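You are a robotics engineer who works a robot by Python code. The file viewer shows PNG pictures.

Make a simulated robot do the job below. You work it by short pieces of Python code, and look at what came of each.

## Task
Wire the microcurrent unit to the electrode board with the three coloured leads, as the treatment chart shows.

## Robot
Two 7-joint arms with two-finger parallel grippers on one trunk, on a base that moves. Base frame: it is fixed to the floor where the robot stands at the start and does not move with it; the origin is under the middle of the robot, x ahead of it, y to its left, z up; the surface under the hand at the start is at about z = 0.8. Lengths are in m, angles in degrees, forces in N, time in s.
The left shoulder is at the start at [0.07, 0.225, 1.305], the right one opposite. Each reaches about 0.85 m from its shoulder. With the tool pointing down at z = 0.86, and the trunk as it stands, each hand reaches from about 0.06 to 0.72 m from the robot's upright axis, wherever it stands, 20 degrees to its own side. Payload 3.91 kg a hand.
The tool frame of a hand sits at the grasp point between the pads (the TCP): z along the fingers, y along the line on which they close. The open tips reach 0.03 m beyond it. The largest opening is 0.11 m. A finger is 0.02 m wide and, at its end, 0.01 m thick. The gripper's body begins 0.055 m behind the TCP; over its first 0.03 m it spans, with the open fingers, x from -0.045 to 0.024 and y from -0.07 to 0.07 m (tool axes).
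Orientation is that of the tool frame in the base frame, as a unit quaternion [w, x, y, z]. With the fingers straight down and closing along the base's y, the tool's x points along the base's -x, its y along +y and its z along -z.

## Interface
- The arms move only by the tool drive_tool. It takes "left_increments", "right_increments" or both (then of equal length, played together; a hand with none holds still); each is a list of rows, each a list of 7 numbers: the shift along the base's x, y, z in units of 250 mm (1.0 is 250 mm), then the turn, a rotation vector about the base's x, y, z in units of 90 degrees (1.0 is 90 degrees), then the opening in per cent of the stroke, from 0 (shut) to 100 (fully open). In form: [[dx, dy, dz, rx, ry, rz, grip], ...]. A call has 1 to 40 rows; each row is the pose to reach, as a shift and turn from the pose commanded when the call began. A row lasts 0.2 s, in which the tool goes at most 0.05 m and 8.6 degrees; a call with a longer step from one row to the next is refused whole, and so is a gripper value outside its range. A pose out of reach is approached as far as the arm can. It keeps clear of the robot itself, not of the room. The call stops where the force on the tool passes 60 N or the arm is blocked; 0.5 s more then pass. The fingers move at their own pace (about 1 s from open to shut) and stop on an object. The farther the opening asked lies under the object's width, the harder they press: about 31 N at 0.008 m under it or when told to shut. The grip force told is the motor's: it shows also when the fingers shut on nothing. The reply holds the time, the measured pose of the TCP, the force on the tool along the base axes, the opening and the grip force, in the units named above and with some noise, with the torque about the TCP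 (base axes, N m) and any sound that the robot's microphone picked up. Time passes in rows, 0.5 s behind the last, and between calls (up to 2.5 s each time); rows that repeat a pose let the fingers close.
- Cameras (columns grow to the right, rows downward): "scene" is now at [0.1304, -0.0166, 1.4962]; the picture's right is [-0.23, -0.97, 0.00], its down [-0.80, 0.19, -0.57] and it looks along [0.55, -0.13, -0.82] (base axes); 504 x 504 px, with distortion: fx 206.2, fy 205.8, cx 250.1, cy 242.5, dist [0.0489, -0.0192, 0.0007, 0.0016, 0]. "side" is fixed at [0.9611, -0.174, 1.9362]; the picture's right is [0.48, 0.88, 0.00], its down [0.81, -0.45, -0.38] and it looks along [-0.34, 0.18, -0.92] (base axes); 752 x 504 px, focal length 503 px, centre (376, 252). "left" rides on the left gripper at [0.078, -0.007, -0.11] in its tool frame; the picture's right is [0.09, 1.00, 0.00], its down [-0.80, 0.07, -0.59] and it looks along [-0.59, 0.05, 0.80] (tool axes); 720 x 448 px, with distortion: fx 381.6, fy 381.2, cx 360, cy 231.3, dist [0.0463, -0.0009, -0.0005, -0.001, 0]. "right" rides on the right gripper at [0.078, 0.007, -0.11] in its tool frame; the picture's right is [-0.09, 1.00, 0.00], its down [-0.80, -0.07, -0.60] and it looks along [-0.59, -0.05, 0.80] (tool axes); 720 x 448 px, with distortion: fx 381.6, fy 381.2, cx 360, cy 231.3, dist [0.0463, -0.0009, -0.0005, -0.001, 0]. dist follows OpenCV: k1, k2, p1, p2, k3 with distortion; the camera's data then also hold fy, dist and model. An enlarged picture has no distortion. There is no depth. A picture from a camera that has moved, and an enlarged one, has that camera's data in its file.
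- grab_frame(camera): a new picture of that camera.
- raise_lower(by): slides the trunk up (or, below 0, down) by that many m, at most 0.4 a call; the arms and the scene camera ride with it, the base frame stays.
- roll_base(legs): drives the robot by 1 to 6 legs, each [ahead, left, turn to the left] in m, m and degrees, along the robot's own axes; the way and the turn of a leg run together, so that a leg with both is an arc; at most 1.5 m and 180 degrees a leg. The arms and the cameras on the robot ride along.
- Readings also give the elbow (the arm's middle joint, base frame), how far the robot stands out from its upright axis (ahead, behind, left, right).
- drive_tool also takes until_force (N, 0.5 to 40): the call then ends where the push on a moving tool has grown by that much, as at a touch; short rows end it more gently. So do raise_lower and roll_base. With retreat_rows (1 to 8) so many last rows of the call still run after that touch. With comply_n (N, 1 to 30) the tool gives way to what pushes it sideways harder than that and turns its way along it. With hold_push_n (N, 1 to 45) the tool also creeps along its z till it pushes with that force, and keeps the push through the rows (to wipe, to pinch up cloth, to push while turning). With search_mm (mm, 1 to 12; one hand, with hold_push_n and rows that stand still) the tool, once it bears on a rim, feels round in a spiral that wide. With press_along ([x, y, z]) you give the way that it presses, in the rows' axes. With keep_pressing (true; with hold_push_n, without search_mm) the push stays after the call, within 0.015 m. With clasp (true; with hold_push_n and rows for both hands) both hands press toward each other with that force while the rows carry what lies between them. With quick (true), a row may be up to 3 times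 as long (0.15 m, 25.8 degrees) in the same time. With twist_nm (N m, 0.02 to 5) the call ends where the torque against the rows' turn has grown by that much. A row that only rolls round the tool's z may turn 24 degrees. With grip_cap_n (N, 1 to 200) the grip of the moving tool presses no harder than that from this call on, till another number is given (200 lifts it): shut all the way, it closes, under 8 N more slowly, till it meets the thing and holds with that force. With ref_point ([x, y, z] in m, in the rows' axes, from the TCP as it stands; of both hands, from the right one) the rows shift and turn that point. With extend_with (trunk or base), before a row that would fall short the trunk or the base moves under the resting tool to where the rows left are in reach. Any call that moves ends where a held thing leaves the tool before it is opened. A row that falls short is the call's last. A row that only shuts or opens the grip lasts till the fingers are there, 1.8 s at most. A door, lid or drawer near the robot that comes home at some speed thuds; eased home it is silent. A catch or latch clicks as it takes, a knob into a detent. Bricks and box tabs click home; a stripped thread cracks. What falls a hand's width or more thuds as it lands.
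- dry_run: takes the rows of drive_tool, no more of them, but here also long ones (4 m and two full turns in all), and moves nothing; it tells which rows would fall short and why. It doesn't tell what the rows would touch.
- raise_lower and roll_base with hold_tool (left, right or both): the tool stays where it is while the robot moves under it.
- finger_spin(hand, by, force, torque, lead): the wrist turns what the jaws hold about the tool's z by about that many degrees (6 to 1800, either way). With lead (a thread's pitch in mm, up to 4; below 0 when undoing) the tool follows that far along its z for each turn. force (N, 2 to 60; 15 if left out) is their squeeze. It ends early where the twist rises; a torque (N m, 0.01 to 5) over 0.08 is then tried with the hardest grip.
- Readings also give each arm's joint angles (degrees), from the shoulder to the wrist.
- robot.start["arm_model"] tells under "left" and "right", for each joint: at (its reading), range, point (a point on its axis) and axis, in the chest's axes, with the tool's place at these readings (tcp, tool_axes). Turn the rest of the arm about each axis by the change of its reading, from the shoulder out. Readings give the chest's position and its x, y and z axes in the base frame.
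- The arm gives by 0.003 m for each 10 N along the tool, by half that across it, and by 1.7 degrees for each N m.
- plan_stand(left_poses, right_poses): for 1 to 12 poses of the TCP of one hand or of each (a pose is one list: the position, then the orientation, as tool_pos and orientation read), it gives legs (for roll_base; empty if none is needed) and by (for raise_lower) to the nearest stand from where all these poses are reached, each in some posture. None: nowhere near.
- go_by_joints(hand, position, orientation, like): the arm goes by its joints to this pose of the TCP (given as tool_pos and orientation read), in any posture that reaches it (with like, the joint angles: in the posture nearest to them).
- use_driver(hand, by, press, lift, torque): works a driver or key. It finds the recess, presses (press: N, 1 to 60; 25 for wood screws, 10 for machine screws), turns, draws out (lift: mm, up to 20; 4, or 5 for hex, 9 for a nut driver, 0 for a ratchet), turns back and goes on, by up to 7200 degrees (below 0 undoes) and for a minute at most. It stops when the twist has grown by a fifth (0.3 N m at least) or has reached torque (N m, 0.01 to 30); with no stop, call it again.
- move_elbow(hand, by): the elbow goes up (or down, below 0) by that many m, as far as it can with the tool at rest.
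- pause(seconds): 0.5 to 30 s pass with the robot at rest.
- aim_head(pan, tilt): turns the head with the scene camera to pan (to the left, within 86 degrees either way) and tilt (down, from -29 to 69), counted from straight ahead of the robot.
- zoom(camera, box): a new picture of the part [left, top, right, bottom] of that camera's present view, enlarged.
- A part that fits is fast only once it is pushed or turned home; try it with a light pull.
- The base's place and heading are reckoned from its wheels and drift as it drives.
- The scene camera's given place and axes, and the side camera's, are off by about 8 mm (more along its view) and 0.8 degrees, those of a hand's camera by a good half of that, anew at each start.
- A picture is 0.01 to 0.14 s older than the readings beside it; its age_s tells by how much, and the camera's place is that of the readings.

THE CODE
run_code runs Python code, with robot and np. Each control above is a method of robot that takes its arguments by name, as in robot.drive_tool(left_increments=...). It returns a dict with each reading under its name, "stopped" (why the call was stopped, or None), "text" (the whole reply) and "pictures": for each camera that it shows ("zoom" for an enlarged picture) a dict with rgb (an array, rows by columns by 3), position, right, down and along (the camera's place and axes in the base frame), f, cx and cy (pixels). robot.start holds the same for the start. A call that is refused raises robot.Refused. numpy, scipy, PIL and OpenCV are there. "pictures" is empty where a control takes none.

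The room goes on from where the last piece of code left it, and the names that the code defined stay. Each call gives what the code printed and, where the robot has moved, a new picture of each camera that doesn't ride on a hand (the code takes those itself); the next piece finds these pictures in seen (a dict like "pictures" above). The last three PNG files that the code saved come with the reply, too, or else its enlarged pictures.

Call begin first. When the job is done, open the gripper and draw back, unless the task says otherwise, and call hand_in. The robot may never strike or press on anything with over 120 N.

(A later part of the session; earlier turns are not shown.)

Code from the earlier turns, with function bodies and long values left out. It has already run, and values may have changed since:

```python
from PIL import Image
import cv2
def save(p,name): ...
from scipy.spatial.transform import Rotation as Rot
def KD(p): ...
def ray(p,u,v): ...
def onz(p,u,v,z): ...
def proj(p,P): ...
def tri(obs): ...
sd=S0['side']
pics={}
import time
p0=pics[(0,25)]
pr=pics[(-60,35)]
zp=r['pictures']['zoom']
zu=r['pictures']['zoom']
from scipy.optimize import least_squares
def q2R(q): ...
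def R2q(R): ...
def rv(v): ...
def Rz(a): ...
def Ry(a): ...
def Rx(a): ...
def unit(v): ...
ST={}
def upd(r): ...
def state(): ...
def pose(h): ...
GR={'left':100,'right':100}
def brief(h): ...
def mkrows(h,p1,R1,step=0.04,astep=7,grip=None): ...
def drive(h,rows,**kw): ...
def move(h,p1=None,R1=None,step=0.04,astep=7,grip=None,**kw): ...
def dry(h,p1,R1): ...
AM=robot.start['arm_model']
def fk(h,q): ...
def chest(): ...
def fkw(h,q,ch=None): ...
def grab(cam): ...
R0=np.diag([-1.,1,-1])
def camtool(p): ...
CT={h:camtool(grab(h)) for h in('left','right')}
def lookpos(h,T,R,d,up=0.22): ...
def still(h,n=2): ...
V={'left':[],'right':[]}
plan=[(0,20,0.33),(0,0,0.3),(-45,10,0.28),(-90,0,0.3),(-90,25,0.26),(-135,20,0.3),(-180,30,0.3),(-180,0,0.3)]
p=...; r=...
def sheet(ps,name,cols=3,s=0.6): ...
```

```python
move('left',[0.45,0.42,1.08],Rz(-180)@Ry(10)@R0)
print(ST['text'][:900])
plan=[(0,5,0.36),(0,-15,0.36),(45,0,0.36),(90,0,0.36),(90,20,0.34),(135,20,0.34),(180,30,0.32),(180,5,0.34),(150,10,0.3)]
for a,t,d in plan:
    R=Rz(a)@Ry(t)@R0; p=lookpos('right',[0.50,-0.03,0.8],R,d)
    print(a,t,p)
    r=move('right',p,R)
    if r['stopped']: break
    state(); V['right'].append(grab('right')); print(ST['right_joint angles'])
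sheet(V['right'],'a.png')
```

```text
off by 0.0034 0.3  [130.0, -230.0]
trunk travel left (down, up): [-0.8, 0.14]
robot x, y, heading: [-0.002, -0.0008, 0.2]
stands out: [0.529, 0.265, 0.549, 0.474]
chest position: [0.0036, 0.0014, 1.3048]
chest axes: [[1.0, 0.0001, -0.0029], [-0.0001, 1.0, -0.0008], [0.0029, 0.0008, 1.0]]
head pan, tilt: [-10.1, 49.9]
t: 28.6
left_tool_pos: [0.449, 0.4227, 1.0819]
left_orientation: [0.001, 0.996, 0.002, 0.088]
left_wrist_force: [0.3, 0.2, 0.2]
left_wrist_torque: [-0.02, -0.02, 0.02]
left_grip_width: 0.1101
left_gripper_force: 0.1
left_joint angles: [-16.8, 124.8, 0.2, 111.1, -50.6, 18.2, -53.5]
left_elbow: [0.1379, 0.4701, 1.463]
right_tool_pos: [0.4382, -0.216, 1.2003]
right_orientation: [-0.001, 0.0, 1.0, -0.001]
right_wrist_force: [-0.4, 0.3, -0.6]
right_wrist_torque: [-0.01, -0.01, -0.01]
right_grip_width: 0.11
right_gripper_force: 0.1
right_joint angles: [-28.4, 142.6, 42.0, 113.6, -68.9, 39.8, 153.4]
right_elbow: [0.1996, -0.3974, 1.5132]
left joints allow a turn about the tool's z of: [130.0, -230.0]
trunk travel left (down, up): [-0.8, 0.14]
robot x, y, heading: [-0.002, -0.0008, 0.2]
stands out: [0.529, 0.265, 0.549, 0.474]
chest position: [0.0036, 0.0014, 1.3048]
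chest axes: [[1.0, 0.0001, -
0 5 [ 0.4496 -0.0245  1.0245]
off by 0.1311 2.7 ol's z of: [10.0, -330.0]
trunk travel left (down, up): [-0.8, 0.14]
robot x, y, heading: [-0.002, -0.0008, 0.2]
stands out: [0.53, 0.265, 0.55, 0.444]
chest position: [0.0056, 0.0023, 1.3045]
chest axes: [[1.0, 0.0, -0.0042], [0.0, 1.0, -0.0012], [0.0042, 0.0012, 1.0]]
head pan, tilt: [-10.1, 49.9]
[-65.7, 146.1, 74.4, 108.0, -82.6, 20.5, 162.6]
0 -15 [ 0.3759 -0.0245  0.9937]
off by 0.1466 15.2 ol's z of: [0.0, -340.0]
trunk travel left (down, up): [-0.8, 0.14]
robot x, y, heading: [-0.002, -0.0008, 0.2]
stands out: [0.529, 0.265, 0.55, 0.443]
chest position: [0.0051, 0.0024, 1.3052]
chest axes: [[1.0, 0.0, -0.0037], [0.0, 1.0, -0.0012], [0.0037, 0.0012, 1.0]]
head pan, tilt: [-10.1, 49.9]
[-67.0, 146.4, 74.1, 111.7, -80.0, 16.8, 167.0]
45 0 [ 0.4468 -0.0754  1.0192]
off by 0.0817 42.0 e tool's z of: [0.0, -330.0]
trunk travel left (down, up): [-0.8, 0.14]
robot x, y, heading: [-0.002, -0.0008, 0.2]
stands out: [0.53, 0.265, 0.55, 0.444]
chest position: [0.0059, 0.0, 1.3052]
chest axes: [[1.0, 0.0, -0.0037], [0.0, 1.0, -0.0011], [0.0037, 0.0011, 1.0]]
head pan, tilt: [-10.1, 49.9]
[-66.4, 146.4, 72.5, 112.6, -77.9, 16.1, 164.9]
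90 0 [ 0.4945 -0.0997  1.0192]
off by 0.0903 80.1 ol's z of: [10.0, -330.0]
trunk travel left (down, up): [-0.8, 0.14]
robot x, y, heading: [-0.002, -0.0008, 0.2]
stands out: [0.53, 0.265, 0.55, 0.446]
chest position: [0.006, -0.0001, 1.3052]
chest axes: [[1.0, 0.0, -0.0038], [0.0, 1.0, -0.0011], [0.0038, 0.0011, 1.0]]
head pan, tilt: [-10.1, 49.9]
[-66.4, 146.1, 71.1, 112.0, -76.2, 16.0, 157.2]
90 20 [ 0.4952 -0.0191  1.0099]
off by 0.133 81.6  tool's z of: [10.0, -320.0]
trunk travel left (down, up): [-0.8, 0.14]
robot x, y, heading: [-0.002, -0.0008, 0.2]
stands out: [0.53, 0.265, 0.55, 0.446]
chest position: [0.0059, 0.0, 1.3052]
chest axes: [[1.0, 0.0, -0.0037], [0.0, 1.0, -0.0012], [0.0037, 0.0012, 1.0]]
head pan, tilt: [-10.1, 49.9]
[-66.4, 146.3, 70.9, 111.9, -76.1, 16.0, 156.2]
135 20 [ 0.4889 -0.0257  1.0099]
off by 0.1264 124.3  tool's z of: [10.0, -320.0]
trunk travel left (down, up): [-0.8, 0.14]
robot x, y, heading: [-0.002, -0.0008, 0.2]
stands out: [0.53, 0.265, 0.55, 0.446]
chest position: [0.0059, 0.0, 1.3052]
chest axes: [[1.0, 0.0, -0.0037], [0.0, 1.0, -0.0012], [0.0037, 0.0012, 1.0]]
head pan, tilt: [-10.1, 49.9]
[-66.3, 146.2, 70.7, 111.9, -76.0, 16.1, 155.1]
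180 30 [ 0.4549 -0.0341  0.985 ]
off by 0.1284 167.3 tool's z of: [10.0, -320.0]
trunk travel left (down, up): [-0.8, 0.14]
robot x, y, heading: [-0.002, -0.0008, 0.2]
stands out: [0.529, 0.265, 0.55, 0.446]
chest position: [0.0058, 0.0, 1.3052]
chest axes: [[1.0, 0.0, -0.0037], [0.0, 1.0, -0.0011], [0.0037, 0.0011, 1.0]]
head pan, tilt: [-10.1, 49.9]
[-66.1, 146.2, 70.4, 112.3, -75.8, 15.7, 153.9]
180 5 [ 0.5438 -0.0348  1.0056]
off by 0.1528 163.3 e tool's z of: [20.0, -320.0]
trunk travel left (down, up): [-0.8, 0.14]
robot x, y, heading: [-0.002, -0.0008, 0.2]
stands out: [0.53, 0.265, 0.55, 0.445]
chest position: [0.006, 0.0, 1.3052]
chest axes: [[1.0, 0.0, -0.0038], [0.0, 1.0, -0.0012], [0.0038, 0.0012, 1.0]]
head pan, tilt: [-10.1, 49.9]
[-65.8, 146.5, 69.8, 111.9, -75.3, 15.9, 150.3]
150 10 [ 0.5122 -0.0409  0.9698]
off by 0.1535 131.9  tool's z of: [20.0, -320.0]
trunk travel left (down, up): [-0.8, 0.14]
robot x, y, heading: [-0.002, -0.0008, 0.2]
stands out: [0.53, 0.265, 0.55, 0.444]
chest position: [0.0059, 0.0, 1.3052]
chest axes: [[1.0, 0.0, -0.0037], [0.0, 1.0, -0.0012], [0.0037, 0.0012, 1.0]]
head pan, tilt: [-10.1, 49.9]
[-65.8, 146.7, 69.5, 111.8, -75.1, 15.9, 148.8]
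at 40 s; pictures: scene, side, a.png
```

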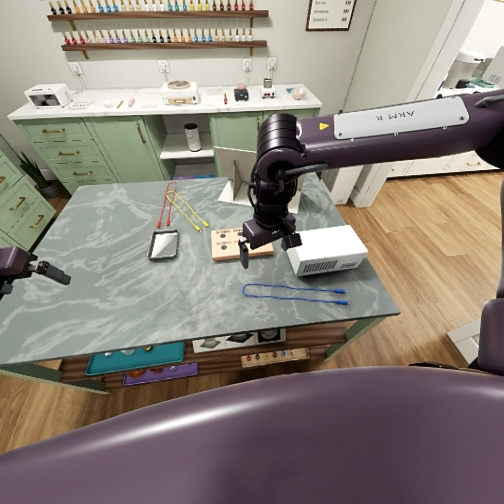

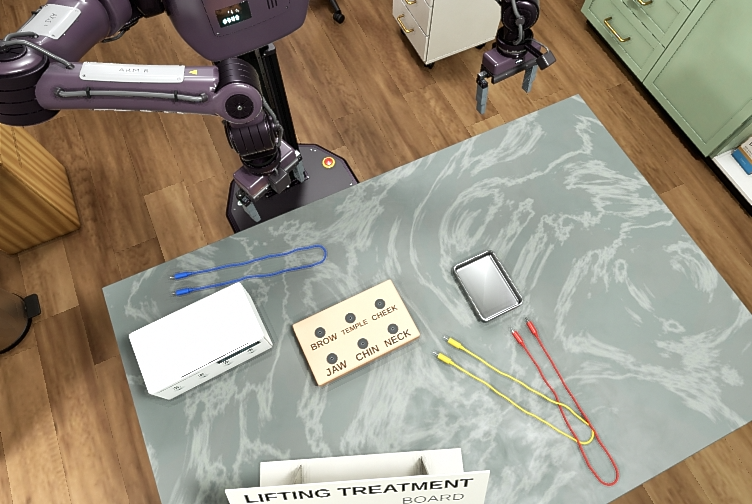

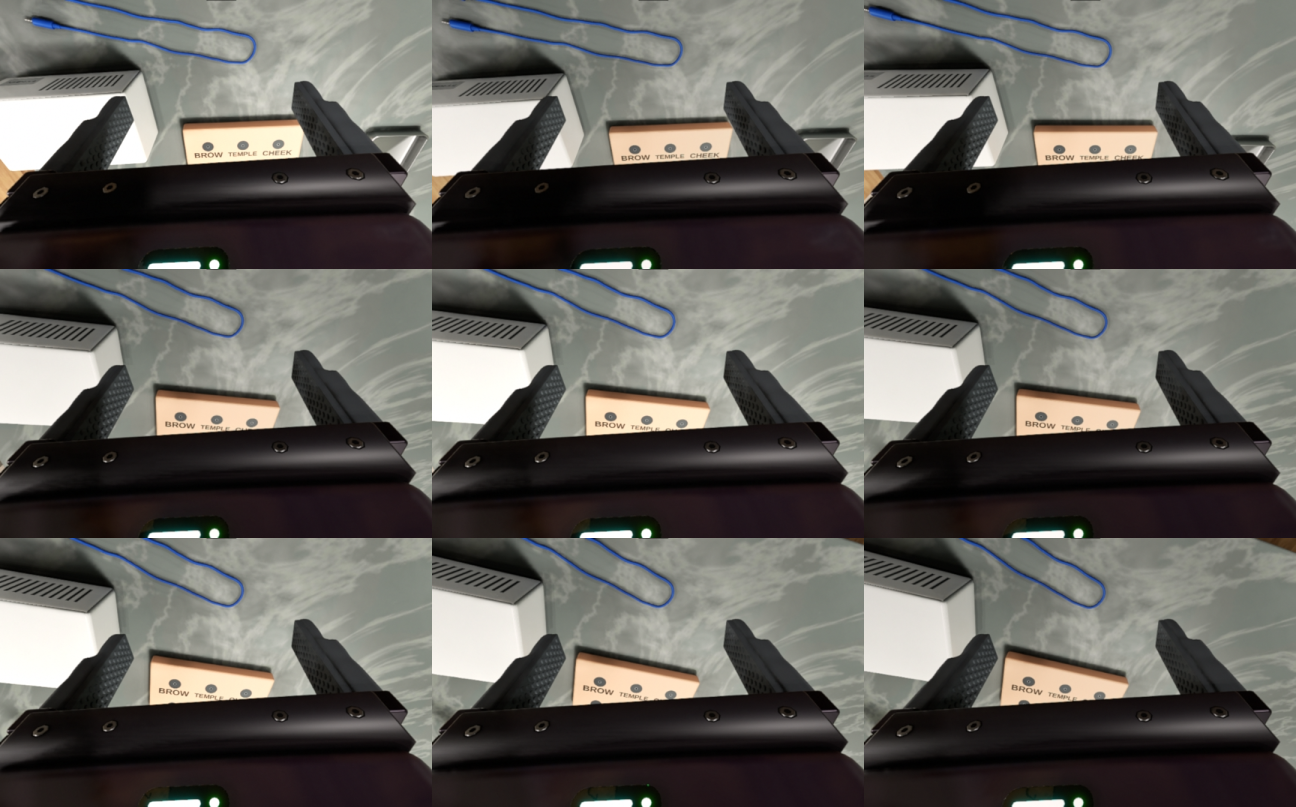

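```python
def rodr(a,th):
    K=np.array([[0,-a[2],a[1]],[a[2],0,-a[0]],[-a[1],a[0],0]]); return np.eye(3)+np.sin(th)*K+(1-np.cos(th))*K@K
MD={h:dict(P=np.array(AM[h]['point']),A=np.array([unit(a) for a in AM[h]['axis']]),at=np.array(AM[h]['at']),tcp=np.array(AM[h]['tcp']),T=np.array(AM[h]['tool_axes']).T,rg=np.array(AM[h]['range'])) for h in AM}
def fkj(h,q):
    m=MD[h]; R=np.eye(3); t=np.zeros(3); pts=np.zeros((7,3)); ax=np.zeros((7,3))
    for i in range(7):
        pts[i]=R@m['P'][i]+t; ax[i]=R@m['A'][i]
        Ri=rodr(m['A'][i],np.radians(q[i]-m['at'][i])); t=t+R@(m['P'][i]-Ri@m['P'][i]); R=R@Ri
    p=R@m['tcp']+t
    J=np.vstack([np.cross(ax,p-pts).T,ax.T])
    return p,R@m['T'],pts,J
def ik1(h,p,R,q,it=60,ns=0.15):
    rg=MD[h]['rg']; mid=rg.mean(1); half=(rg[:,1]-rg[:,0])/2; q=np.array(q,float)
    for k in range(it):
        pp,RR,pts,J=fkj(h,q)
        e=np.r_[p-pp,0.3*cv2.Rodrigues(R@RR.T)[0][:,0]]; J[3:]*=0.3
        Ji=J.T@np.linalg.inv(J@J.T+2e-4*np.eye(6))
        dq=Ji@e
        if k<it-8:
            u=(q-mid)/half; dq+=(np.eye(7)-np.linalg.pinv(J)@J)@(-ns*u**5*3)
        m=np.abs(dq).max()
        if m>0.35: dq*=0.35/m
        q=np.clip(q+np.degrees(dq),rg[:,0]+0.5,rg[:,1]-0.5)
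    return q,np.linalg.norm(e)
def margin(h,q): rg=MD[h]['rg']; return float(np.minimum(q-rg[:,0],rg[:,1]-q).min())
def iks(h,p,R,ch=None,n=14,seed=0):
    c,C=ch or chest(); pl=C.T@(np.array(p)-c); Rl=C.T@R; rg=MD[h]['rg']; rs=np.random.RandomState(seed); out=[]
    for i in range(n):
        q0=rg.mean(1)+(rs.rand(7)-0.5)*(rg[:,1]-rg[:,0])*0.8
        q,e=ik1(h,pl,Rl,q0)
        if e<0.002 and all(np.abs(q-o).max()>12 for o in out): out.append(q)
    return sorted(out,key=lambda q:-margin(h,q))
def showik(h,p,R,ch=None,n=14):
    s=iks(h,p,R,ch,n)
    for q in s[:4]: print('  ',np.round(q),'m',round(margin(h,q)),'elbow',np.round(fkw(h,q,ch)[2][3],2))
    if not s: print('   none')
    return s
t=time.time()
for a,tt in [(0,0),(90,0),(180,0),(180,45),(135,45),(90,45)]:
    print(a,tt); showik('right',[0.5,-0.15,0.98],Rz(a)@Ry(tt)@R0)
print(time.time()-t)
print(robot.plan_stand(right_poses=[[0.5,-0.15,0.98,*R2q(R0)]])['text'])
```

```text
0 0
   none
90 0
   [  99.   31. -114.   93.  -70.    7.   61.] m 14 elbow [ 0.34 -0.37  1.34]
180 0
   [  99.   31. -114.   93.  -70.    7.  -29.] m 14 elbow [ 0.34 -0.37  1.34]
180 45
   [ 49.  54. -73. 120. -41. -63. -62.] m 24 elbow [ 0.22 -0.46  1.18]
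   [ 33.  51. -57. 121. -36. -65. -77.] m 23 elbow [ 0.19 -0.45  1.14]
   [ 23.  48. -48. 121. -30. -67. -89.] m 23 elbow [ 0.17 -0.44  1.12]
   [-10. -10. -18. 120.  44. -59. 143.] m 13 elbow [ 0.04 -0.17  1.01]
135 45
   [  37.   33.  -67.  109.    7. -107.  -86.] m 8 elbow [ 0.23 -0.37  1.1 ]
   [  30.   29.  -56.  108.  -14. -107.  -73.] m 8 elbow [ 0.22 -0.36  1.08]
90 45
   none
4.262199401855469
legs: []
by: 0.0
at 40 s; pictures: scene, side
```

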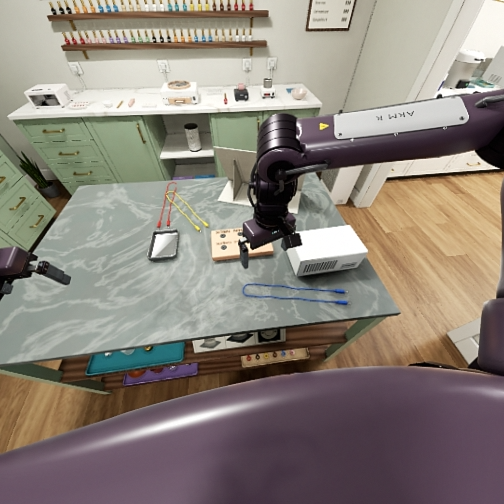

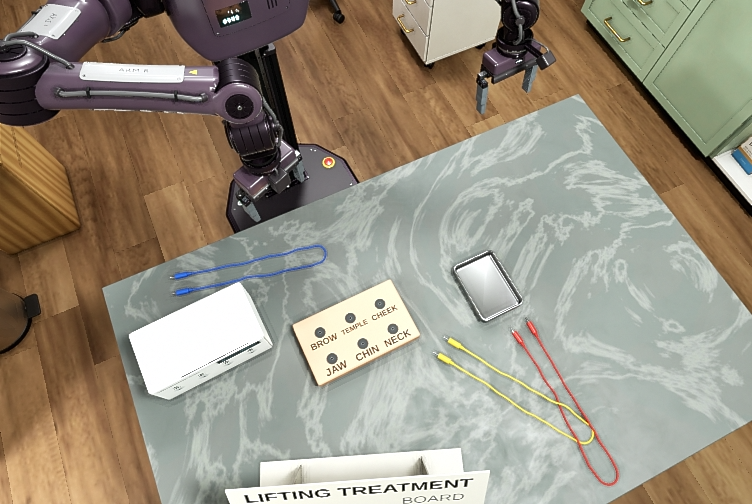

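```python
def gj(h,p,R,like=None):
    kw={} if like is None else {'like':[float(x) for x in like]}
    r=upd(robot.go_by_joints(hand=h,position=[float(x) for x in p],orientation=R2q(R),**kw)); brief(h); return r
R=Rz(180)@Ry(40)@R0; p=[0.48,-0.25,1.10]
s=showik('right',p,R)
gj('right',p,R,s[0])
R=Rz(180)@Ry(40)@R0; p=[0.48,0.35,1.08]
s=showik('left',p,R)
gj('left',p,R,s[0])
print(ST['text'])
```

```text
[ 86.  73. -84. 132. -69. -32. -38.] m 12 elbow [ 0.18 -0.51  1.3 ]
   [  6.  20. -15. 133.  58. -99. 147.] m 11 elbow [ 0.12 -0.33  1.03]
   [-34. 123.  27. 134. -45. -24. -28.] m 10 elbow [ 0.18 -0.47  1.44]
   [   6.  -21.   21.  134.  -41.  -97. -169.] m 2 elbow [ 0.12 -0.12  1.03]
right pos [0.479, -0.2511, 1.1004] q [0.001, 0.94, -0.001, 0.342] F [-0.2, 0.4, -1.0] w 0.11 gf 0.2 j [81.9, 73.7, -78.6, 132.5, -70.7, -32.9, -38.1] stop None
   [-17.  81.  18. 127. -59. -26. -66.] m 17 elbow [0.08 0.52 1.26]
   [ 69.  92. -74. 127. -51. -24. -63.] m 17 elbow [0.08 0.52 1.31]
   [ 36.  93. -41. 127. -50. -23. -62.] m 17 elbow [0.08 0.52 1.32]
   [  7.  98. -15. 128. -45. -21. -60.] m 16 elbow [0.09 0.52 1.34]
left pos [0.4785, 0.3493, 1.0811] q [0.001, 0.939, -0.001, 0.343] F [-0.1, 0.2, -0.2] w 0.1101 gf 0.1 j [-16.9, 79.7, 18.6, 127.3, -60.4, -27.1, -66.8] stop None
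t: 48.2
left_tool_pos: [0.4785, 0.3493, 1.0811]
left_orientation: [0.001, 0.939, -0.001, 0.343]
left_wrist_force: [-0.1, 0.2, -0.2]
left_wrist_torque: [0.04, 0.02, 0.0]
left_grip_width: 0.1101
left_gripper_force: 0.1
left_joint angles: [-16.9, 79.7, 18.6, 127.3, -60.4, -27.1, -66.8]
left_elbow: [0.0753, 0.523, 1.255]
right_tool_pos: [0.4788, -0.2509, 1.1007]
right_orientation: [0.001, 0.939, -0.001, 0.343]
right_wrist_force: [-0.2, -0.1, -0.5]
right_wrist_torque: [-0.02, -0.01, -0.02]
right_grip_width: 0.11
right_gripper_force: 0.0
right_joint angles: [82.7, 73.6, -79.5, 132.5, -70.5, -32.8, -38.1]
right_elbow: [0.1713, -0.5075, 1.2953]
trunk travel left (down, up): [-0.8, 0.14]
robot x, y, heading: [-0.002, -0.0008, 0.2]
stands out: [0.507, 0.265, 0.595, 0.575]
chest position: [0.0033, 0.0005, 1.3045]
chest axes: [[1.0, 0.0, -0.0028], [0.0, 1.0, -0.0004], [0.0028, 0.0004, 1.0]]
head pan, tilt: [-10.1, 49.9]
at 48 s; pictures: scene, side
```

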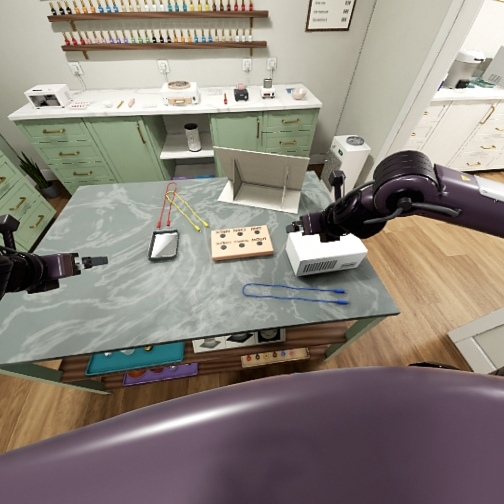

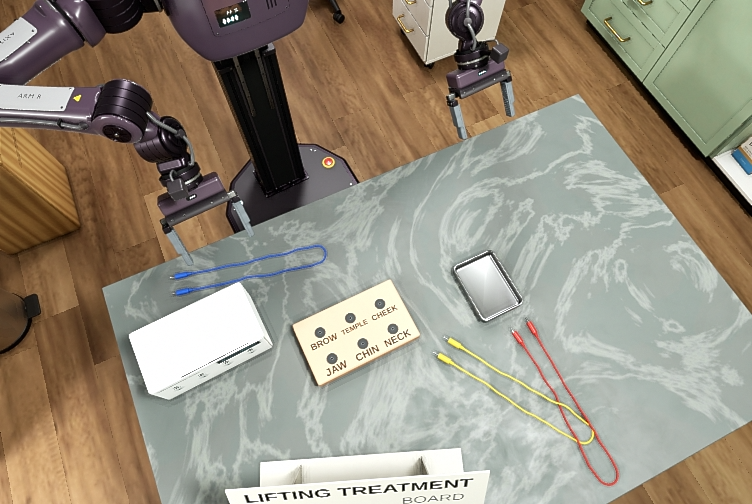

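```python
def dry(h,p1,R1):
    rows=mkrows(h,p1,R1,0.08,14)
    r=robot.dry_run(**{h+'_increments':rows}); return r
B=[0.70,-0.08,0.835]
R=Rz(180)@Ry(50)@R0; p=lookpos('right',B,R,0.28); print(p)
r=dry('right',p,R); print(r.keys(), r['text'])
R=Rz(180)@Ry(0)@R0; p=lookpos('right',B,R,0.28); print(p)
r=dry('right',p,R); print(r)
for a,t,d in [(180,50,0.28),(180,65,0.3),(225,55,0.28),(225,35,0.28),(150,45,0.28),(90,0,0.3),(45,-15,0.3),(20,-20,0.3),(270,40,0.3),(90,-25,0.3)]:
    R=Rz(a)@Ry(t)@R0; p=lookpos('right',B,R,d); print(a,t,p); showik('right',p,R,n=6)
```

```text
[ 0.6119 -0.0826  0.9575]
dict_keys(['stopped', 'text', 'every row is in reach', 'pictures']) every row is in reach
[ 0.7372 -0.0826  0.9812]
{'stopped': None, 'text': 'right hand would fall short: row 5 (row 5: the arm is stretched; short by 0.029 m and 3.0 degrees; no clear posture reaches the last pose from here; it does with the base 0.1 m ahead and 0.0 to the left; it does with the tool turned by [0.0, -30.0, 0.0] degrees about the base axes; with extend_with the robot looks for a place from which the rows are in reach)', 'right hand would fall short': 'row 5 (row 5: the arm is stretched; short by 0.029 m and 3.0 degrees; no clear posture reaches the last pose from here; it does with the base 0.1 m ahead and 0.0 to the left; it does with the tool turned by [0.0, -30.0, 0.0] degrees about the base axes; with extend_with the robot looks for a place from which the rows are in reach)', 'pictures': {}}
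180 50 [ 0.6119 -0.0826  0.9575]
   [ 47.  33. -71.  94. -16. -61. -92.] m 50 elbow [ 0.27 -0.37  1.13]
   [  7. -17. -15.  93.  35. -47. 153.] m 6 elbow [ 0.12 -0.13  1.02]
180 65 [ 0.5701 -0.0834  0.9456]
   [  51.   35. -100.   98.   40.  -59. -117.] m 44 elbow [ 0.27 -0.38  1.14]
   [ -8. -16. -16. 100.  22. -25. 160.] m 7 elbow [ 0.05 -0.14  1.02]
225 55 [ 0.6323 -0.1515  0.9493]
   [  55.   50.  -76.   84.  -21.    1. -116.] m 56 elbow [ 0.24 -0.44  1.19]
225 35 [ 0.6641 -0.1196  0.9761]
   [  74.   34.  -84.   70.  -48.   -3. -106.] m 36 elbow [ 0.32 -0.38  1.23]
   [ 34. -22.  21.  76.   7. -82. 116.] m 0 elbow [ 0.24 -0.12  1.08]
150 45 [ 0.6319 -0.0437  0.9647]
   [ 47.  10. -63.  74.  -8. -87. -88.] m 28 elbow [ 0.29 -0.26  1.11]
90 0 [ 0.6966 -0.1253  0.9995]
   [ 66.  -5.  -2.  24. -29. -91. -56.] m 18 elbow [ 0.35 -0.2   1.2 ]
45 -15 [ 0.6366 -0.1387  0.9821]
   [ 87.  25. -98.  62. -65.   4.  83.] m 19 elbow [ 0.35 -0.34  1.29]
20 -20 [ 0.606  -0.1106  0.9741]
   [ 79.  30. -88.  78. -66. -17. 114.] m 18 elbow [ 0.33 -0.36  1.25]
270 40 [ 0.7034 -0.151   0.9901]
   [ 67.  -2.  42.  18.  -2. -90.  79.] m 16 elbow [ 0.35 -0.23  1.2 ]
   [  83.   10. -137.   17.   -7.   73. -109.] m 10 elbow [ 0.36 -0.26  1.25]
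90 -25 [ 0.6966 -0.1906  0.9649]
   [  85.    8. -145.   19.  -26.   68.   57.] m 2 elbow [ 0.37 -0.25  1.26]
at 48 s; pictures: scene, side
```

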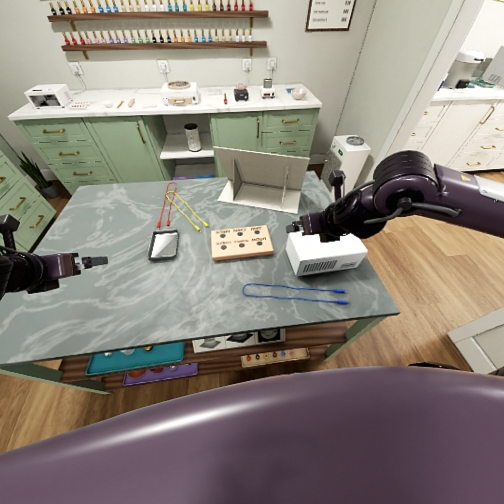

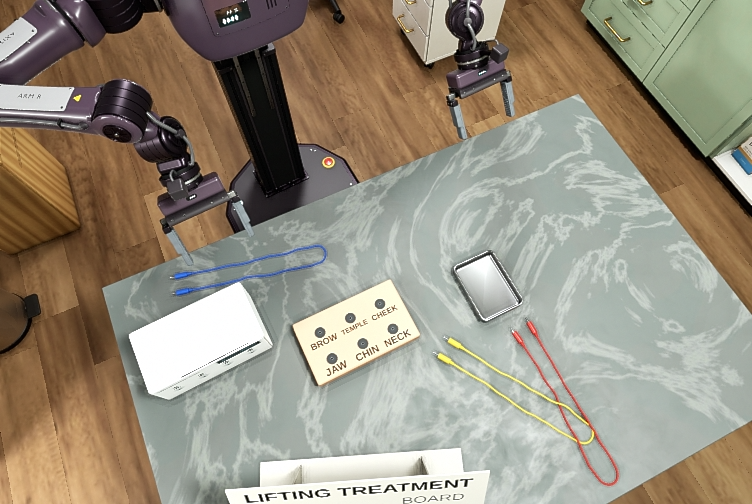

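```python
def ok(h,p,R,verbose=True):
    r=dry(h,p,R); good='every row is in reach' in r['text']
    if not good and verbose: print('NOT IN REACH',r['text'][:400])
    return good
def smove(h,p=None,R=None,**kw):
    if not ok(h,p,R): raise RuntimeError('reach')
    r=move(h,p,R,**kw)
    if r['stopped']: raise RuntimeError(r['stopped'])
    return r
VB={'left':[],'right':[]}
for a,t,d in [(180,50,0.33),(180,65,0.32),(225,50,0.32),(235,30,0.3),(180,30,0.25),(180,45,0.22),(140,35,0.28),(100,10,0.3),(60,-15,0.3),(20,-20,0.3),(0,-25,0.28)]:
    R=Rz(a)@Ry(t)@R0; p=lookpos('right',B,R,d,up=0.28); print(a,t,p)
    if not ok('right',p,R): continue
    smove('right',p,R); state(); VB['right'].append(grab('right')); print(ST['right_joint angles'])
sheet(VB['right'],'a.png')
```

```text
180 50 [ 0.5735 -0.0829  0.9938]
off by 0.0051 0.3  [310.0, -170.0]
trunk travel left (down, up): [-0.8, 0.14]
robot x, y, heading: [-0.002, -0.0008, 0.2]
stands out: [0.608, 0.265, 0.596, 0.453]
chest position: [0.0039, 0.0021, 1.3031]
chest axes: [[1.0, -0.0001, -0.0034], [0.0001, 1.0, -0.0011], [0.0034, 0.0011, 1.0]]
head pan, tilt: [-10.1, 49.9]
[73.9, 36.9, -94.3, 104.5, -43.4, -58.3, -47.5]
180 65 [ 0.5437 -0.0826  0.9485]
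off by 0.0043 0.3  [360.0, -190.0]
trunk travel left (down, up): [-0.8, 0.14]
robot x, y, heading: [-0.002, -0.0008, 0.2]
stands out: [0.573, 0.265, 0.596, 0.415]
chest position: [0.0039, 0.0023, 1.3031]
chest axes: [[1.0, -0.0001, -0.0035], [0.0001, 1.0, -0.0013], [0.0035, 0.0013, 1.0]]
head pan, tilt: [-10.1, 49.9]
[87.4, 25.5, -135.4, 106.8, 3.3, -73.5, -53.2]
225 50 [ 0.6158 -0.1678  0.9851]
[101.0, 48.5, -136.1, 94.1, -1.6, 3.3, -87.0]
235 30 [ 0.6673 -0.13    0.9979]
[100.0, 28.0, -126.4, 69.9, -30.5, 22.0, -89.8]
180 30 [ 0.6483 -0.0804  0.9486]
[89.7, 17.3, -114.1, 72.9, -50.1, -18.4, -34.8]
180 45 [ 0.6329 -0.0794  0.904 ]
[84.8, 19.8, -122.5, 81.7, -30.9, -39.4, -35.8]
140 35 [ 0.6464 -0.0368  0.9727]
[79.5, -5.9, -93.2, 42.5, -79.3, -41.1, -2.2]
100 10 [ 0.698  -0.0799  1.0085]
[78.6, -11.8, -15.8, 4.6, -29.2, -82.6, -56.5]
60 -15 [ 0.6618 -0.1422  0.9924]
off by 0.004 0.2 l's z of: [10.0, -190.0]
trunk travel left (down, up): [-0.8, 0.14]
robot x, y, heading: [-0.002, -0.0008, 0.2]
stands out: [0.725, 0.265, 0.596, 0.287]
chest position: [0.005, 0.0015, 1.3072]
chest axes: [[1.0, 0.0, -0.0037], [0.0, 1.0, -0.0014], [0.0037, 0.0014, 1.0]]
head pan, tilt: [-10.1, 49.9]
[44.2, -10.3, 17.2, 61.4, -38.7, -98.7, -28.6]
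20 -20 [ 0.6181 -0.1077  0.9855]
[26.4, -8.0, -3.7, 85.2, -16.0, -92.9, 1.9]
0 -25 [ 0.6151 -0.0787  0.9634]
[24.5, 0.1, -22.3, 86.3, -0.9, -85.3, 23.4]
at 73 s; pictures: scene, side, a.png
```

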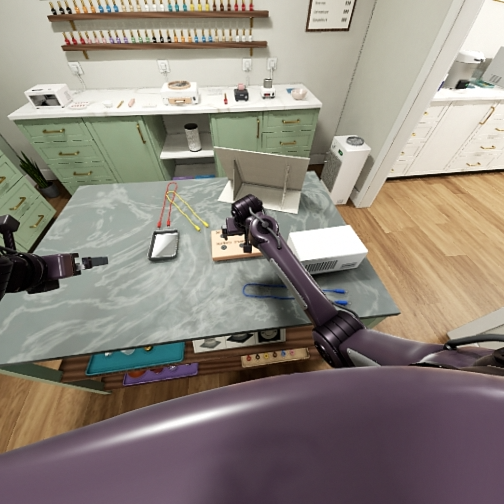

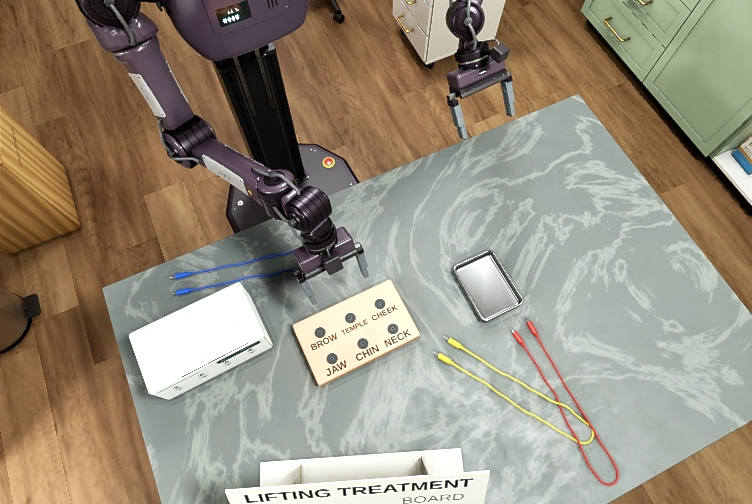

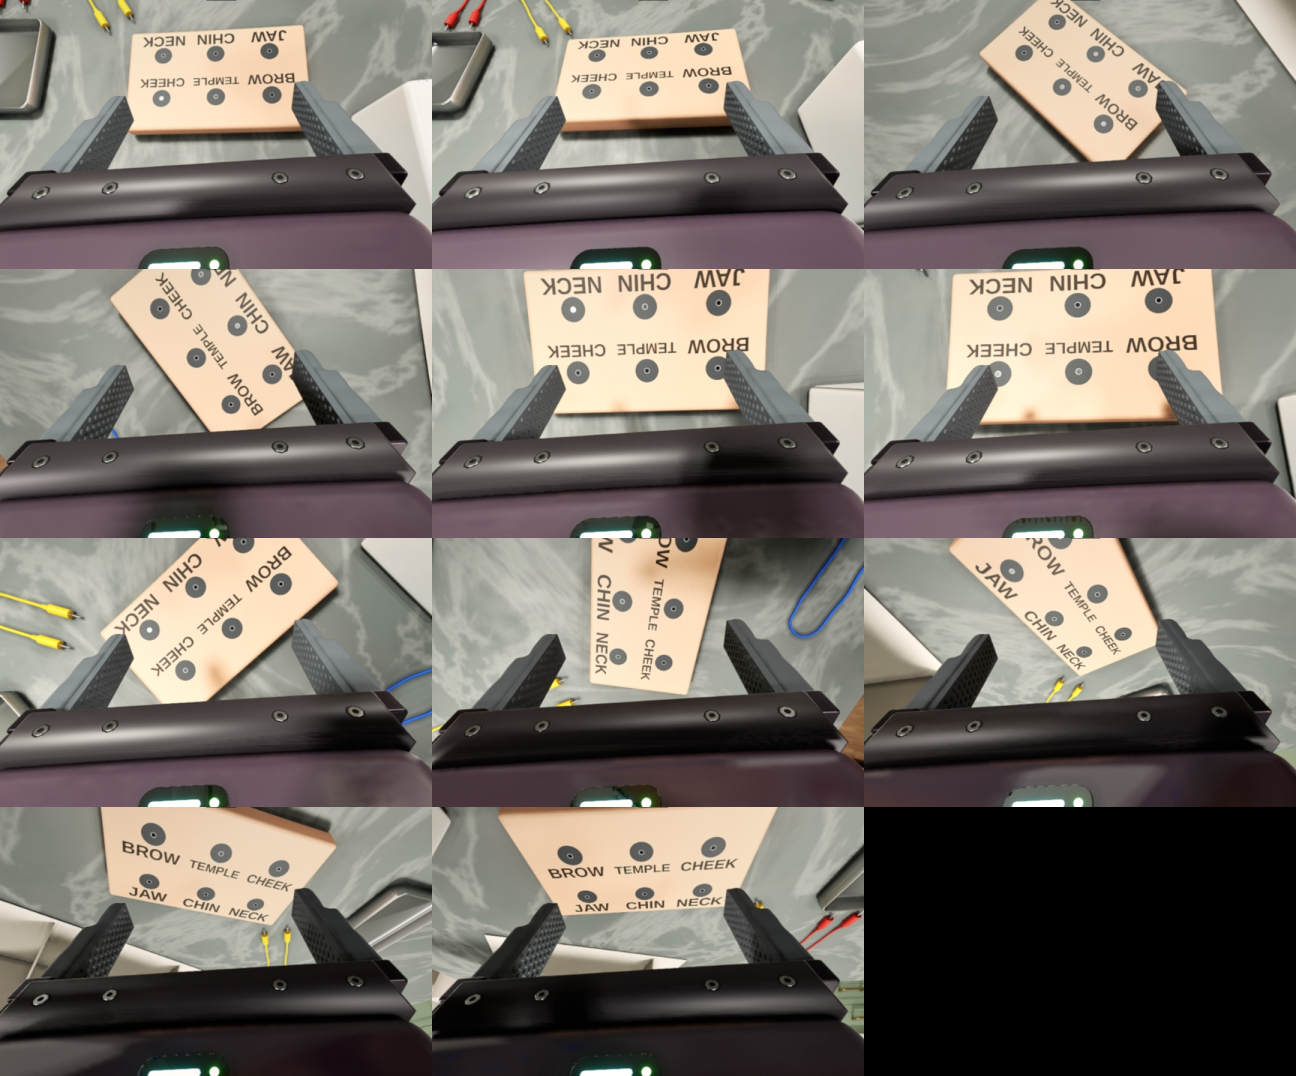

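```python
def goto(h,p,R,like=None):
    if like is None: like=iks(h,p,R)[0]
    return gj(h,p,R,like)
smove('right',[0.52,-0.12,1.05],Rz(60)@Ry(-5)@R0)
PR=([0.45,-0.33,1.10],Rz(180)@Ry(45)@R0)
goto('right',*PR)
for a,t,d in [(180,50,0.33),(180,65,0.32),(135,50,0.32),(125,30,0.3),(180,35,0.26),(165,45,0.24),(140,25,0.28),(100,20,0.3),(60,15,0.3)]:
    R=Rz(a)@Ry(t)@R0; p=lookpos('left',B,R,d,up=0.28); print(a,t,p)
    if not ok('left',p,R): continue
    smove('left',p,R); state(); VB['left'].append(grab('left')); print(ST['left_joint angles'])
sheet(VB['left'],'a.png')
```

```text
right pos [0.4502, -0.3311, 1.1004] q [0.0, 0.924, -0.001, 0.383] F [1.0, -0.2, 0.0] w 0.11 gf 0.0 j [-24.6, 68.7, 31.8, 136.5, -66.0, -32.8, -68.1] stop None
180 50 [ 0.5732 -0.076   0.9918]
[57.8, 9.4, -78.3, 85.3, -38.8, -74.5, -64.0]
180 65 [ 0.5439 -0.0763  0.9465]
off by 0.0037 0.5 's z of: [150.0, -310.0]
trunk travel left (down, up): [-0.8, 0.14]
robot x, y, heading: [-0.002, -0.0008, 0.2]
stands out: [0.576, 0.265, 0.306, 0.589]
chest position: [0.0041, -0.002, 1.305]
chest axes: [[1.0, 0.0, -0.0032], [0.0, 1.0, 0.0022], [0.0032, -0.0022, 1.0]]
head pan, tilt: [-10.1, 49.9]
[71.4, 6.5, -113.4, 87.6, -14.9, -78.8, -51.9]
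135 50 [0.6165 0.0088 0.9831]
off by 0.005 0.4  z of: [110.0, -340.0]
trunk travel left (down, up): [-0.8, 0.14]
robot x, y, heading: [-0.002, -0.0008, 0.2]
stands out: [0.686, 0.265, 0.437, 0.588]
chest position: [0.0054, -0.0011, 1.2997]
chest axes: [[1.0, 0.0, -0.0037], [0.0, 1.0, 0.0008], [0.0037, -0.0008, 1.0]]
head pan, tilt: [-10.1, 49.9]
[94.6, 29.3, -125.0, 90.5, -8.8, -9.8, -76.5]
125 30 [ 0.6678 -0.0285  0.9961]
[98.1, 6.7, -125.3, 60.5, -30.7, 19.1, -76.1]
180 35 [ 0.6353 -0.078   0.9515]
[87.4, -8.3, -113.6, 56.4, -55.1, -22.1, -24.5]
165 45 [ 0.6272 -0.0591  0.9202]
[88.8, 2.0, -125.9, 73.1, -30.3, -29.5, -35.4]
140 25 [ 0.6672 -0.0491  0.9809]
off by 0.0039 0.5  of: [130.0, -340.0]
trunk travel left (down, up): [-0.794, 0.146]
robot x, y, heading: [-0.002, -0.0008, 0.2]
stands out: [0.727, 0.265, 0.287, 0.591]
chest position: [0.006, -0.0027, 1.2933]
chest axes: [[1.0, 0.0, -0.0039], [0.0, 1.0, 0.0022], [0.0039, -0.0022, 1.0]]
head pan, tilt: [-10.1, 49.9]
[97.3, -1.4, -126.1, 54.7, -38.1, 15.5, -61.0]
100 20 [ 0.6976 -0.0481  1.0042]
NOT IN REACH left hand would fall short: row 3 (row 3: joint 3 at its end (1 is at the shoulder); short by 0.004 m and 3.0 degrees; another posture of the arm reaches the last pose; with extend_with the robot looks for a place from which the rows are in reach)
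60 15 [ 0.7112 -0.0669  1.0063]
NOT IN REACH left hand would fall short: row 4, 5, 6 (row 4: joint 3 at its end (1 is at the shoulder); short by 0.009 m and 13.0 degrees; no clear posture reaches the last pose from here; it does with the base 0.2 m ahead and 0.0 to the left; with extend_with the robot looks for a place from which the rows are in reach)
at 101 s; pictures: scene, side, a.png
```

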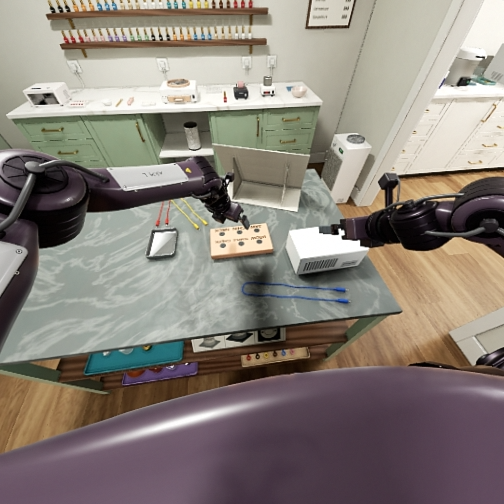

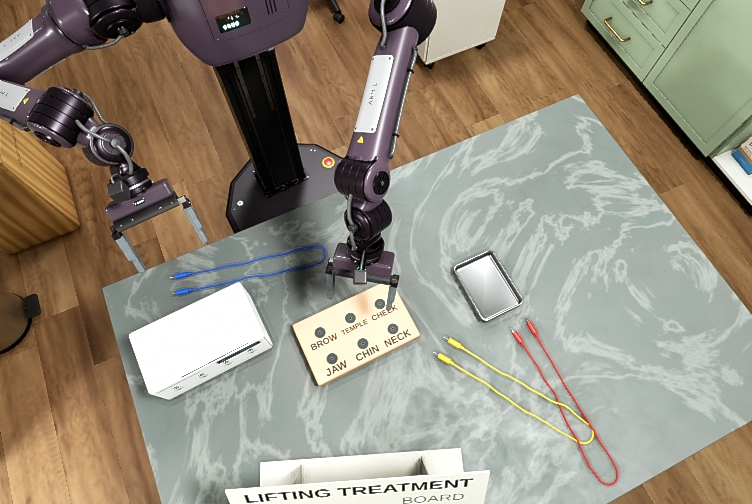

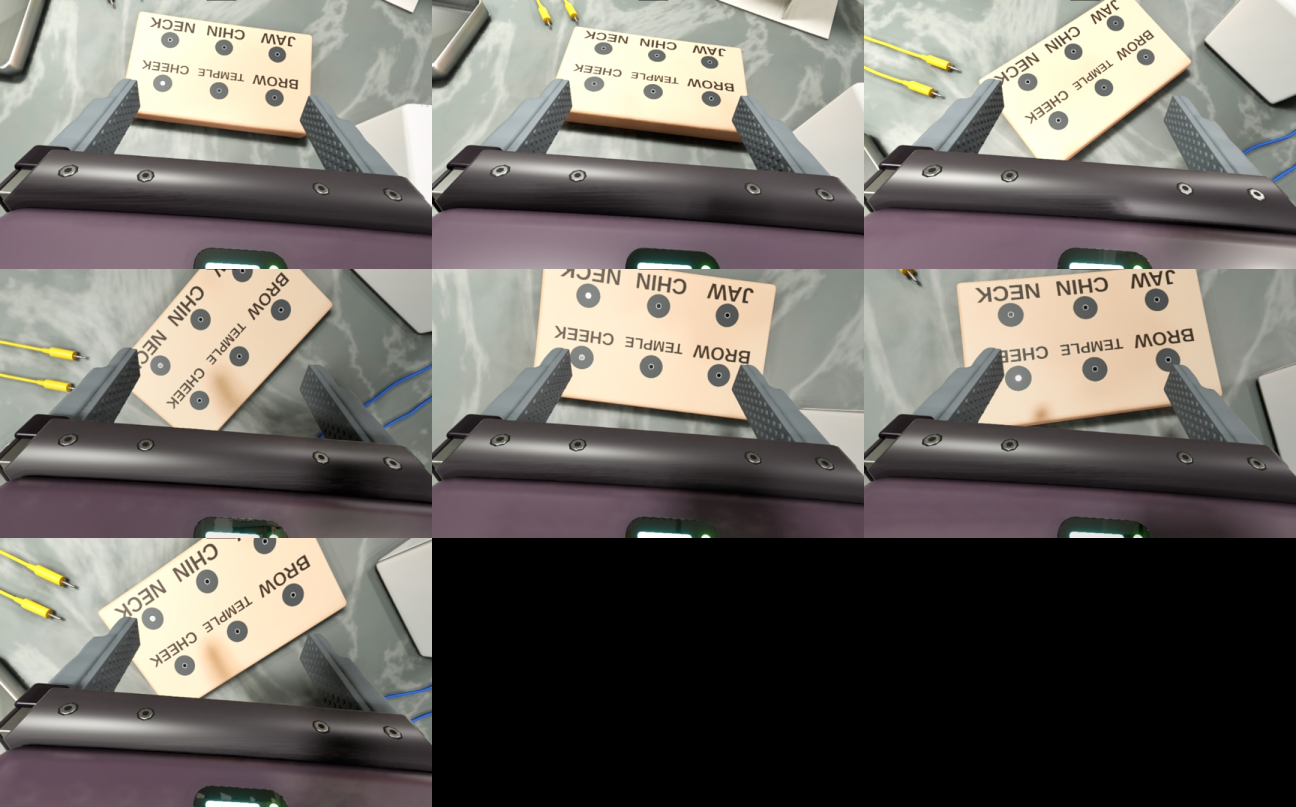

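```python
from scipy import ndimage as ndi
for h in VB:
    c=np.array([camtool(p)[0] for p in VB[h]+V[h]]); print(h,c.mean(0),c.std(0))
    w=np.array([Rot.from_matrix(CT[h][1].T@camtool(p)[1]).as_rotvec() for p in VB[h]+V[h]]); print(np.degrees(w.mean(0)),np.degrees(w.std(0)))
def discs(p):
    im=np.asarray(p['rgb']).astype(np.float32); s=4
    r=cv2.resize(im[...,0],None,fx=s,fy=s,interpolation=cv2.INTER_CUBIC)
    m=ndi.binary_fill_holes(r>180)&(r<=180); m=ndi.binary_fill_holes(m)
    cs,_=cv2.findContours(m.astype(np.uint8),cv2.RETR_EXTERNAL,cv2.CHAIN_APPROX_NONE); out=[]
    for c in cs:
        A=cv2.contourArea(c)
        if A<16*250 or len(c)<20: continue
        (x,y),(a,b),t=cv2.fitEllipse(c)
        if abs(A/(np.pi*a*b/4)-1)<0.02 and min(a,b)/max(a,b)>0.5 and cv2.contourArea(cv2.convexHull(c))/A<1.04:
            out.append(((x+.5)/s-.5,(y+.5)/s-.5,a/s,b/s))
    return out
BN=['BROW','TEMPLE','CHEEK','JAW','CHIN','NECK']
B0=np.array([[0.67,-0.152,0.835],[0.675,-0.078,0.835],[0.68,-0.003,0.835],[0.735,-0.157,0.835],[0.74,-0.082,0.835],[0.745,-0.008,0.835]])
OBS=[]
for h in VB:
    for i,p in enumerate(VB[h]):
        n=0
        for u,v,a,b in discs(p):
            X=onz(p,u,v,0.835); d=np.linalg.norm(B0-X,axis=1); k=d.argmin()
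            if d[k]<0.025: OBS.append((h,p,k,u,v)); n+=1
        print(h,i,n,end='; ')
def corr(p,x):
    C=np.stack([p['right'],p['down'],p['along']],1); q=dict(p)
    q['position']=p['position']+C@x[:3]; C2=C@rv(x[3:6]); q['right'],q['down'],q['along']=C2.T; return q
def res(x):
    X=x[12:].reshape(-1,3); o=[]
    for h,p,k,u,v in OBS:
        o+=list(proj(corr(p,x[:6] if h=='left' else x[6:12]),X[k])[0]-[u,v])
    return np.r_[o,x[0:3]/0.005*0.3,x[3:6]/0.008*0.3,x[6:9]/0.005*0.3,x[9:12]/0.008*0.3]
s=least_squares(res,np.r_[np.zeros(12),B0.ravel()],loss='soft_l1',x_scale=0.01)
CAL={'left':s.x[:6],'right':s.x[6:12]}; BS=dict(zip(BN,s.x[12:].reshape(-1,3)))
print('\n',CAL,BS,np.std(res(s.x)))
print(np.sqrt(np.diag(np.linalg.inv(s.jac.T@s.jac)))[:15]*0.5)
```

```text
left [ 0.0775 -0.0068 -0.1095] [0.0008 0.0006 0.0006]
[ 0.0787  0.1422 -0.0631] [0.0481 0.0712 0.0853]
right [ 0.0783  0.0068 -0.1097] [0.0008 0.001  0.0008]
[ 0.0529  0.0431 -0.1012] [0.0953 0.0646 0.08  ]
left 0 6; left 1 6; left 2 6; left 3 6; left 4 6; left 5 6; left 6 6; right 0 6; right 1 6; right 2 6; right 3 6; right 4 6; right 5 4; right 6 6; right 7 4; right 8 6; right 9 7; right 10 7; 
 {'left': array([-0.0015,  0.0087,  0.    ,  0.0053, -0.0119, -0.0099]), 'right': array([ 0.0044,  0.008 , -0.0037,  0.    ,  0.0004, -0.0031])} {'BROW': array([ 0.6781, -0.1601,  0.8148]), 'TEMPLE': array([ 0.6669, -0.0809,  0.8312]), 'CHEEK': array([ 0.6699, -0.0045,  0.8316]), 'JAW': array([ 0.7301, -0.1603,  0.8315]), 'CHIN': array([ 0.7332, -0.0837,  0.8316]), 'NECK': array([ 0.7362, -0.0074,  0.832 ])} 5.653872161752268
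[0.0007 0.0009 0.0016 0.0021 0.0027 0.0061 0.0005 0.0008 0.0017 0.0016 0.0023 0.006  0.0017 0.0007 0.0021]
at 101 s; pictures: none, as the robot has not moved
```

```python
B0=np.array([[0.6638,-0.1573,0.8315]]+[BS[n] for n in BN[1:]])
OBS=[]
for h in VB:
    for i,p in enumerate(VB[h]):
        for u,v,a,b in discs(p):
            X=onz(corr(p,CAL[h]),u,v,0.8315); d=np.linalg.norm(B0-X,axis=1); k=d.argmin()
            if d[k]<0.008: OBS.append((h,p,k,u,v))
s=least_squares(res,np.r_[np.zeros(12),B0.ravel()],loss='soft_l1',x_scale=0.01)
CAL={'left':s.x[:6],'right':s.x[6:12]}; BS=dict(zip(BN,s.x[12:].reshape(-1,3)))
print(len(OBS),CAL,BS,np.std(res(s.x)))
NOM={}
for h in VB:
    c=np.mean([camtool(p)[0] for p in VB[h]+V[h]],0); C=Rot.from_matrix([camtool(p)[1] for p in VB[h]+V[h]]).mean().as_matrix(); NOM[h]=(c,C)
def viatool(p):
    t,R=p['tool']; c,C=NOM[p['hand']]; q=dict(p); q['position']=t+R@c; q['right'],q['down'],q['along']=(R@C).T; return q
OBS0=OBS; OBS=[(h,viatool(p),k,u,v) for h,p,k,u,v in OBS0]
s2=least_squares(res,np.r_[np.zeros(12),B0.ravel()],loss='soft_l1',x_scale=0.01)
print(s2.x[:12],s2.x[12:].reshape(-1,3),np.std(res(s2.x)))
OBS=OBS0
for i in range(4):
    state(); p=grab('left'); print(ST['left_tool_pos'],p['position'],ST['left_orientation'],p['along'])
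```

```text
96 {'left': array([-0.0025,  0.0072,  0.0017,  0.0018, -0.0058, -0.0163]), 'right': array([ 0.0039,  0.0065, -0.0004, -0.0018,  0.004 , -0.0095])} {'BROW': array([ 0.6644, -0.1568,  0.8315]), 'TEMPLE': array([ 0.6672, -0.0812,  0.8313]), 'CHEEK': array([ 0.6698, -0.0055,  0.8313]), 'JAW': array([ 0.7301, -0.1593,  0.832 ]), 'CHIN': array([ 0.7328, -0.0835,  0.8317]), 'NECK': array([ 0.7354, -0.008 ,  0.8316])} 0.688127060521126
[-0.0044  0.0054 -0.     -0.0049 -0.0041 -0.0063  0.0055  0.005  -0.0019 -0.0084 -0.0053  0.0009] [[ 0.6643 -0.1565  0.8315]
 [ 0.6677 -0.0804  0.8318]
 [ 0.6713 -0.0046  0.8319]
 [ 0.7301 -0.1595  0.8315]
 [ 0.7335 -0.0835  0.8317]
 [ 0.7368 -0.0077  0.8321]] 0.6449946147920794
[0.669, -0.0493, 0.9776] [ 0.69   -0.0577  1.1093] [0.077, 0.916, -0.335, 0.205] [-0.1815  0.0801 -0.9802]
[0.669, -0.0493, 0.9775] [ 0.69   -0.0577  1.1093] [0.077, 0.916, -0.335, 0.205] [-0.1815  0.08   -0.9802]
[0.669, -0.0494, 0.9775] [ 0.69   -0.0578  1.1093] [0.077, 0.916, -0.335, 0.205] [-0.1815  0.0801 -0.9802]
[0.669, -0.0494, 0.9775] [ 0.69   -0.0578  1.1093] [0.077, 0.916, -0.335, 0.205] [-0.1814  0.0801 -0.9802]
at 103 s; pictures: scene, side
```

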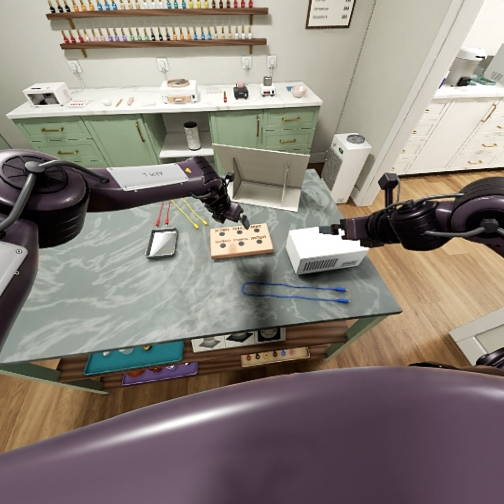

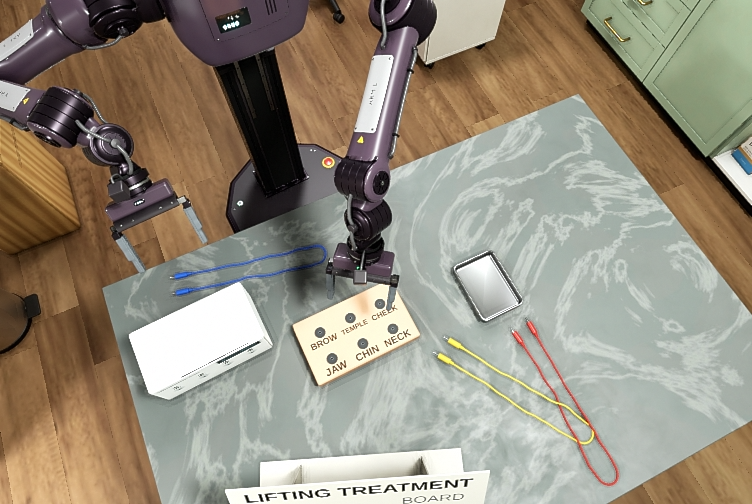

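```python
CALT={'left':s2.x[:6],'right':s2.x[6:12]}
def cal(p): return corr(viatool(p),CALT[p['hand']])
def look(h):
    state(); return cal(grab(h))
def zoom(cam,box):
    r=robot.zoom(camera=cam,box=[int(b) for b in box]); p=dict(r['pictures']['zoom'])
    if cam in('left','right'): p['tool']=pose(cam); p['hand']=cam; 
    return p
smove('left',[0.55,0.2,1.05],Rz(170)@Ry(45)@R0)
save(zoom('side',[530,380,680,490]),'a.png')
# side camera correction from board sockets
zb=zoom('side',[280,265,440,395]); save(zb,'b.png')
print({k:v for k,v in zb.items() if k!='rgb'})
for n in BN: print(n,proj(zb,BS[n]))
for h in('left','right'):
    p=cal(VB[h][0]); t,R=p['tool']
    print(h,proj(p,[t+R@[sx*0.01,sy*0.055,0.03] for sx in(1,-1) for sy in(-1,1)]))
im=np.vstack([cv2.resize(np.asarray(VB[h][0]['rgb'])[110:230,170:570],None,fx=3,fy=3,interpolation=cv2.INTER_CUBIC) for h in('left','right')]); Image.fromarray(im).save('c.png')
```

```text
off by 0.0057 0.4 30.0, -230.0]
trunk travel left (down, up): [-0.788, 0.152]
robot x, y, heading: [-0.002, -0.0008, 0.2]
stands out: [0.584, 0.265, 0.551, 0.59]
chest position: [0.0044, -0.0014, 1.2919]
chest axes: [[1.0, -0.0001, -0.0034], [0.0001, 1.0, 0.0008], [0.0034, -0.0008, 1.0]]
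head pan, tilt: [-10.1, 49.9]
{'position': array([ 0.9611, -0.174 ,  1.9362]), 'right': array([0.483 , 0.8756, 0.    ]), 'down': array([ 0.809 , -0.4462, -0.3826]), 'along': array([-0.335 ,  0.1848, -0.9239]), 'f': 1951.2, 'cx': 438.0, 'cy': -50.4, 'age_s': 0.069}
BROW [[215.2153 253.5157]]
TEMPLE [[333.8427 196.096 ]]
CHEEK [[449.5266 139.4855]]
JAW [[262.9543 355.7509]]
CHIN [[383.5543 295.6029]]
NECK [[500.851  236.9602]]
left [[234.452  131.7626]
 [510.7437 156.2149]
 [239.7264 177.2371]
 [495.433  198.4022]]
right [[212.9285 157.745 ]
 [484.8494 135.054 ]
 [227.8144 199.0778]
 [479.7323 179.6186]]
at 105 s; pictures: scene, side, a.png, b.png, c.png
```

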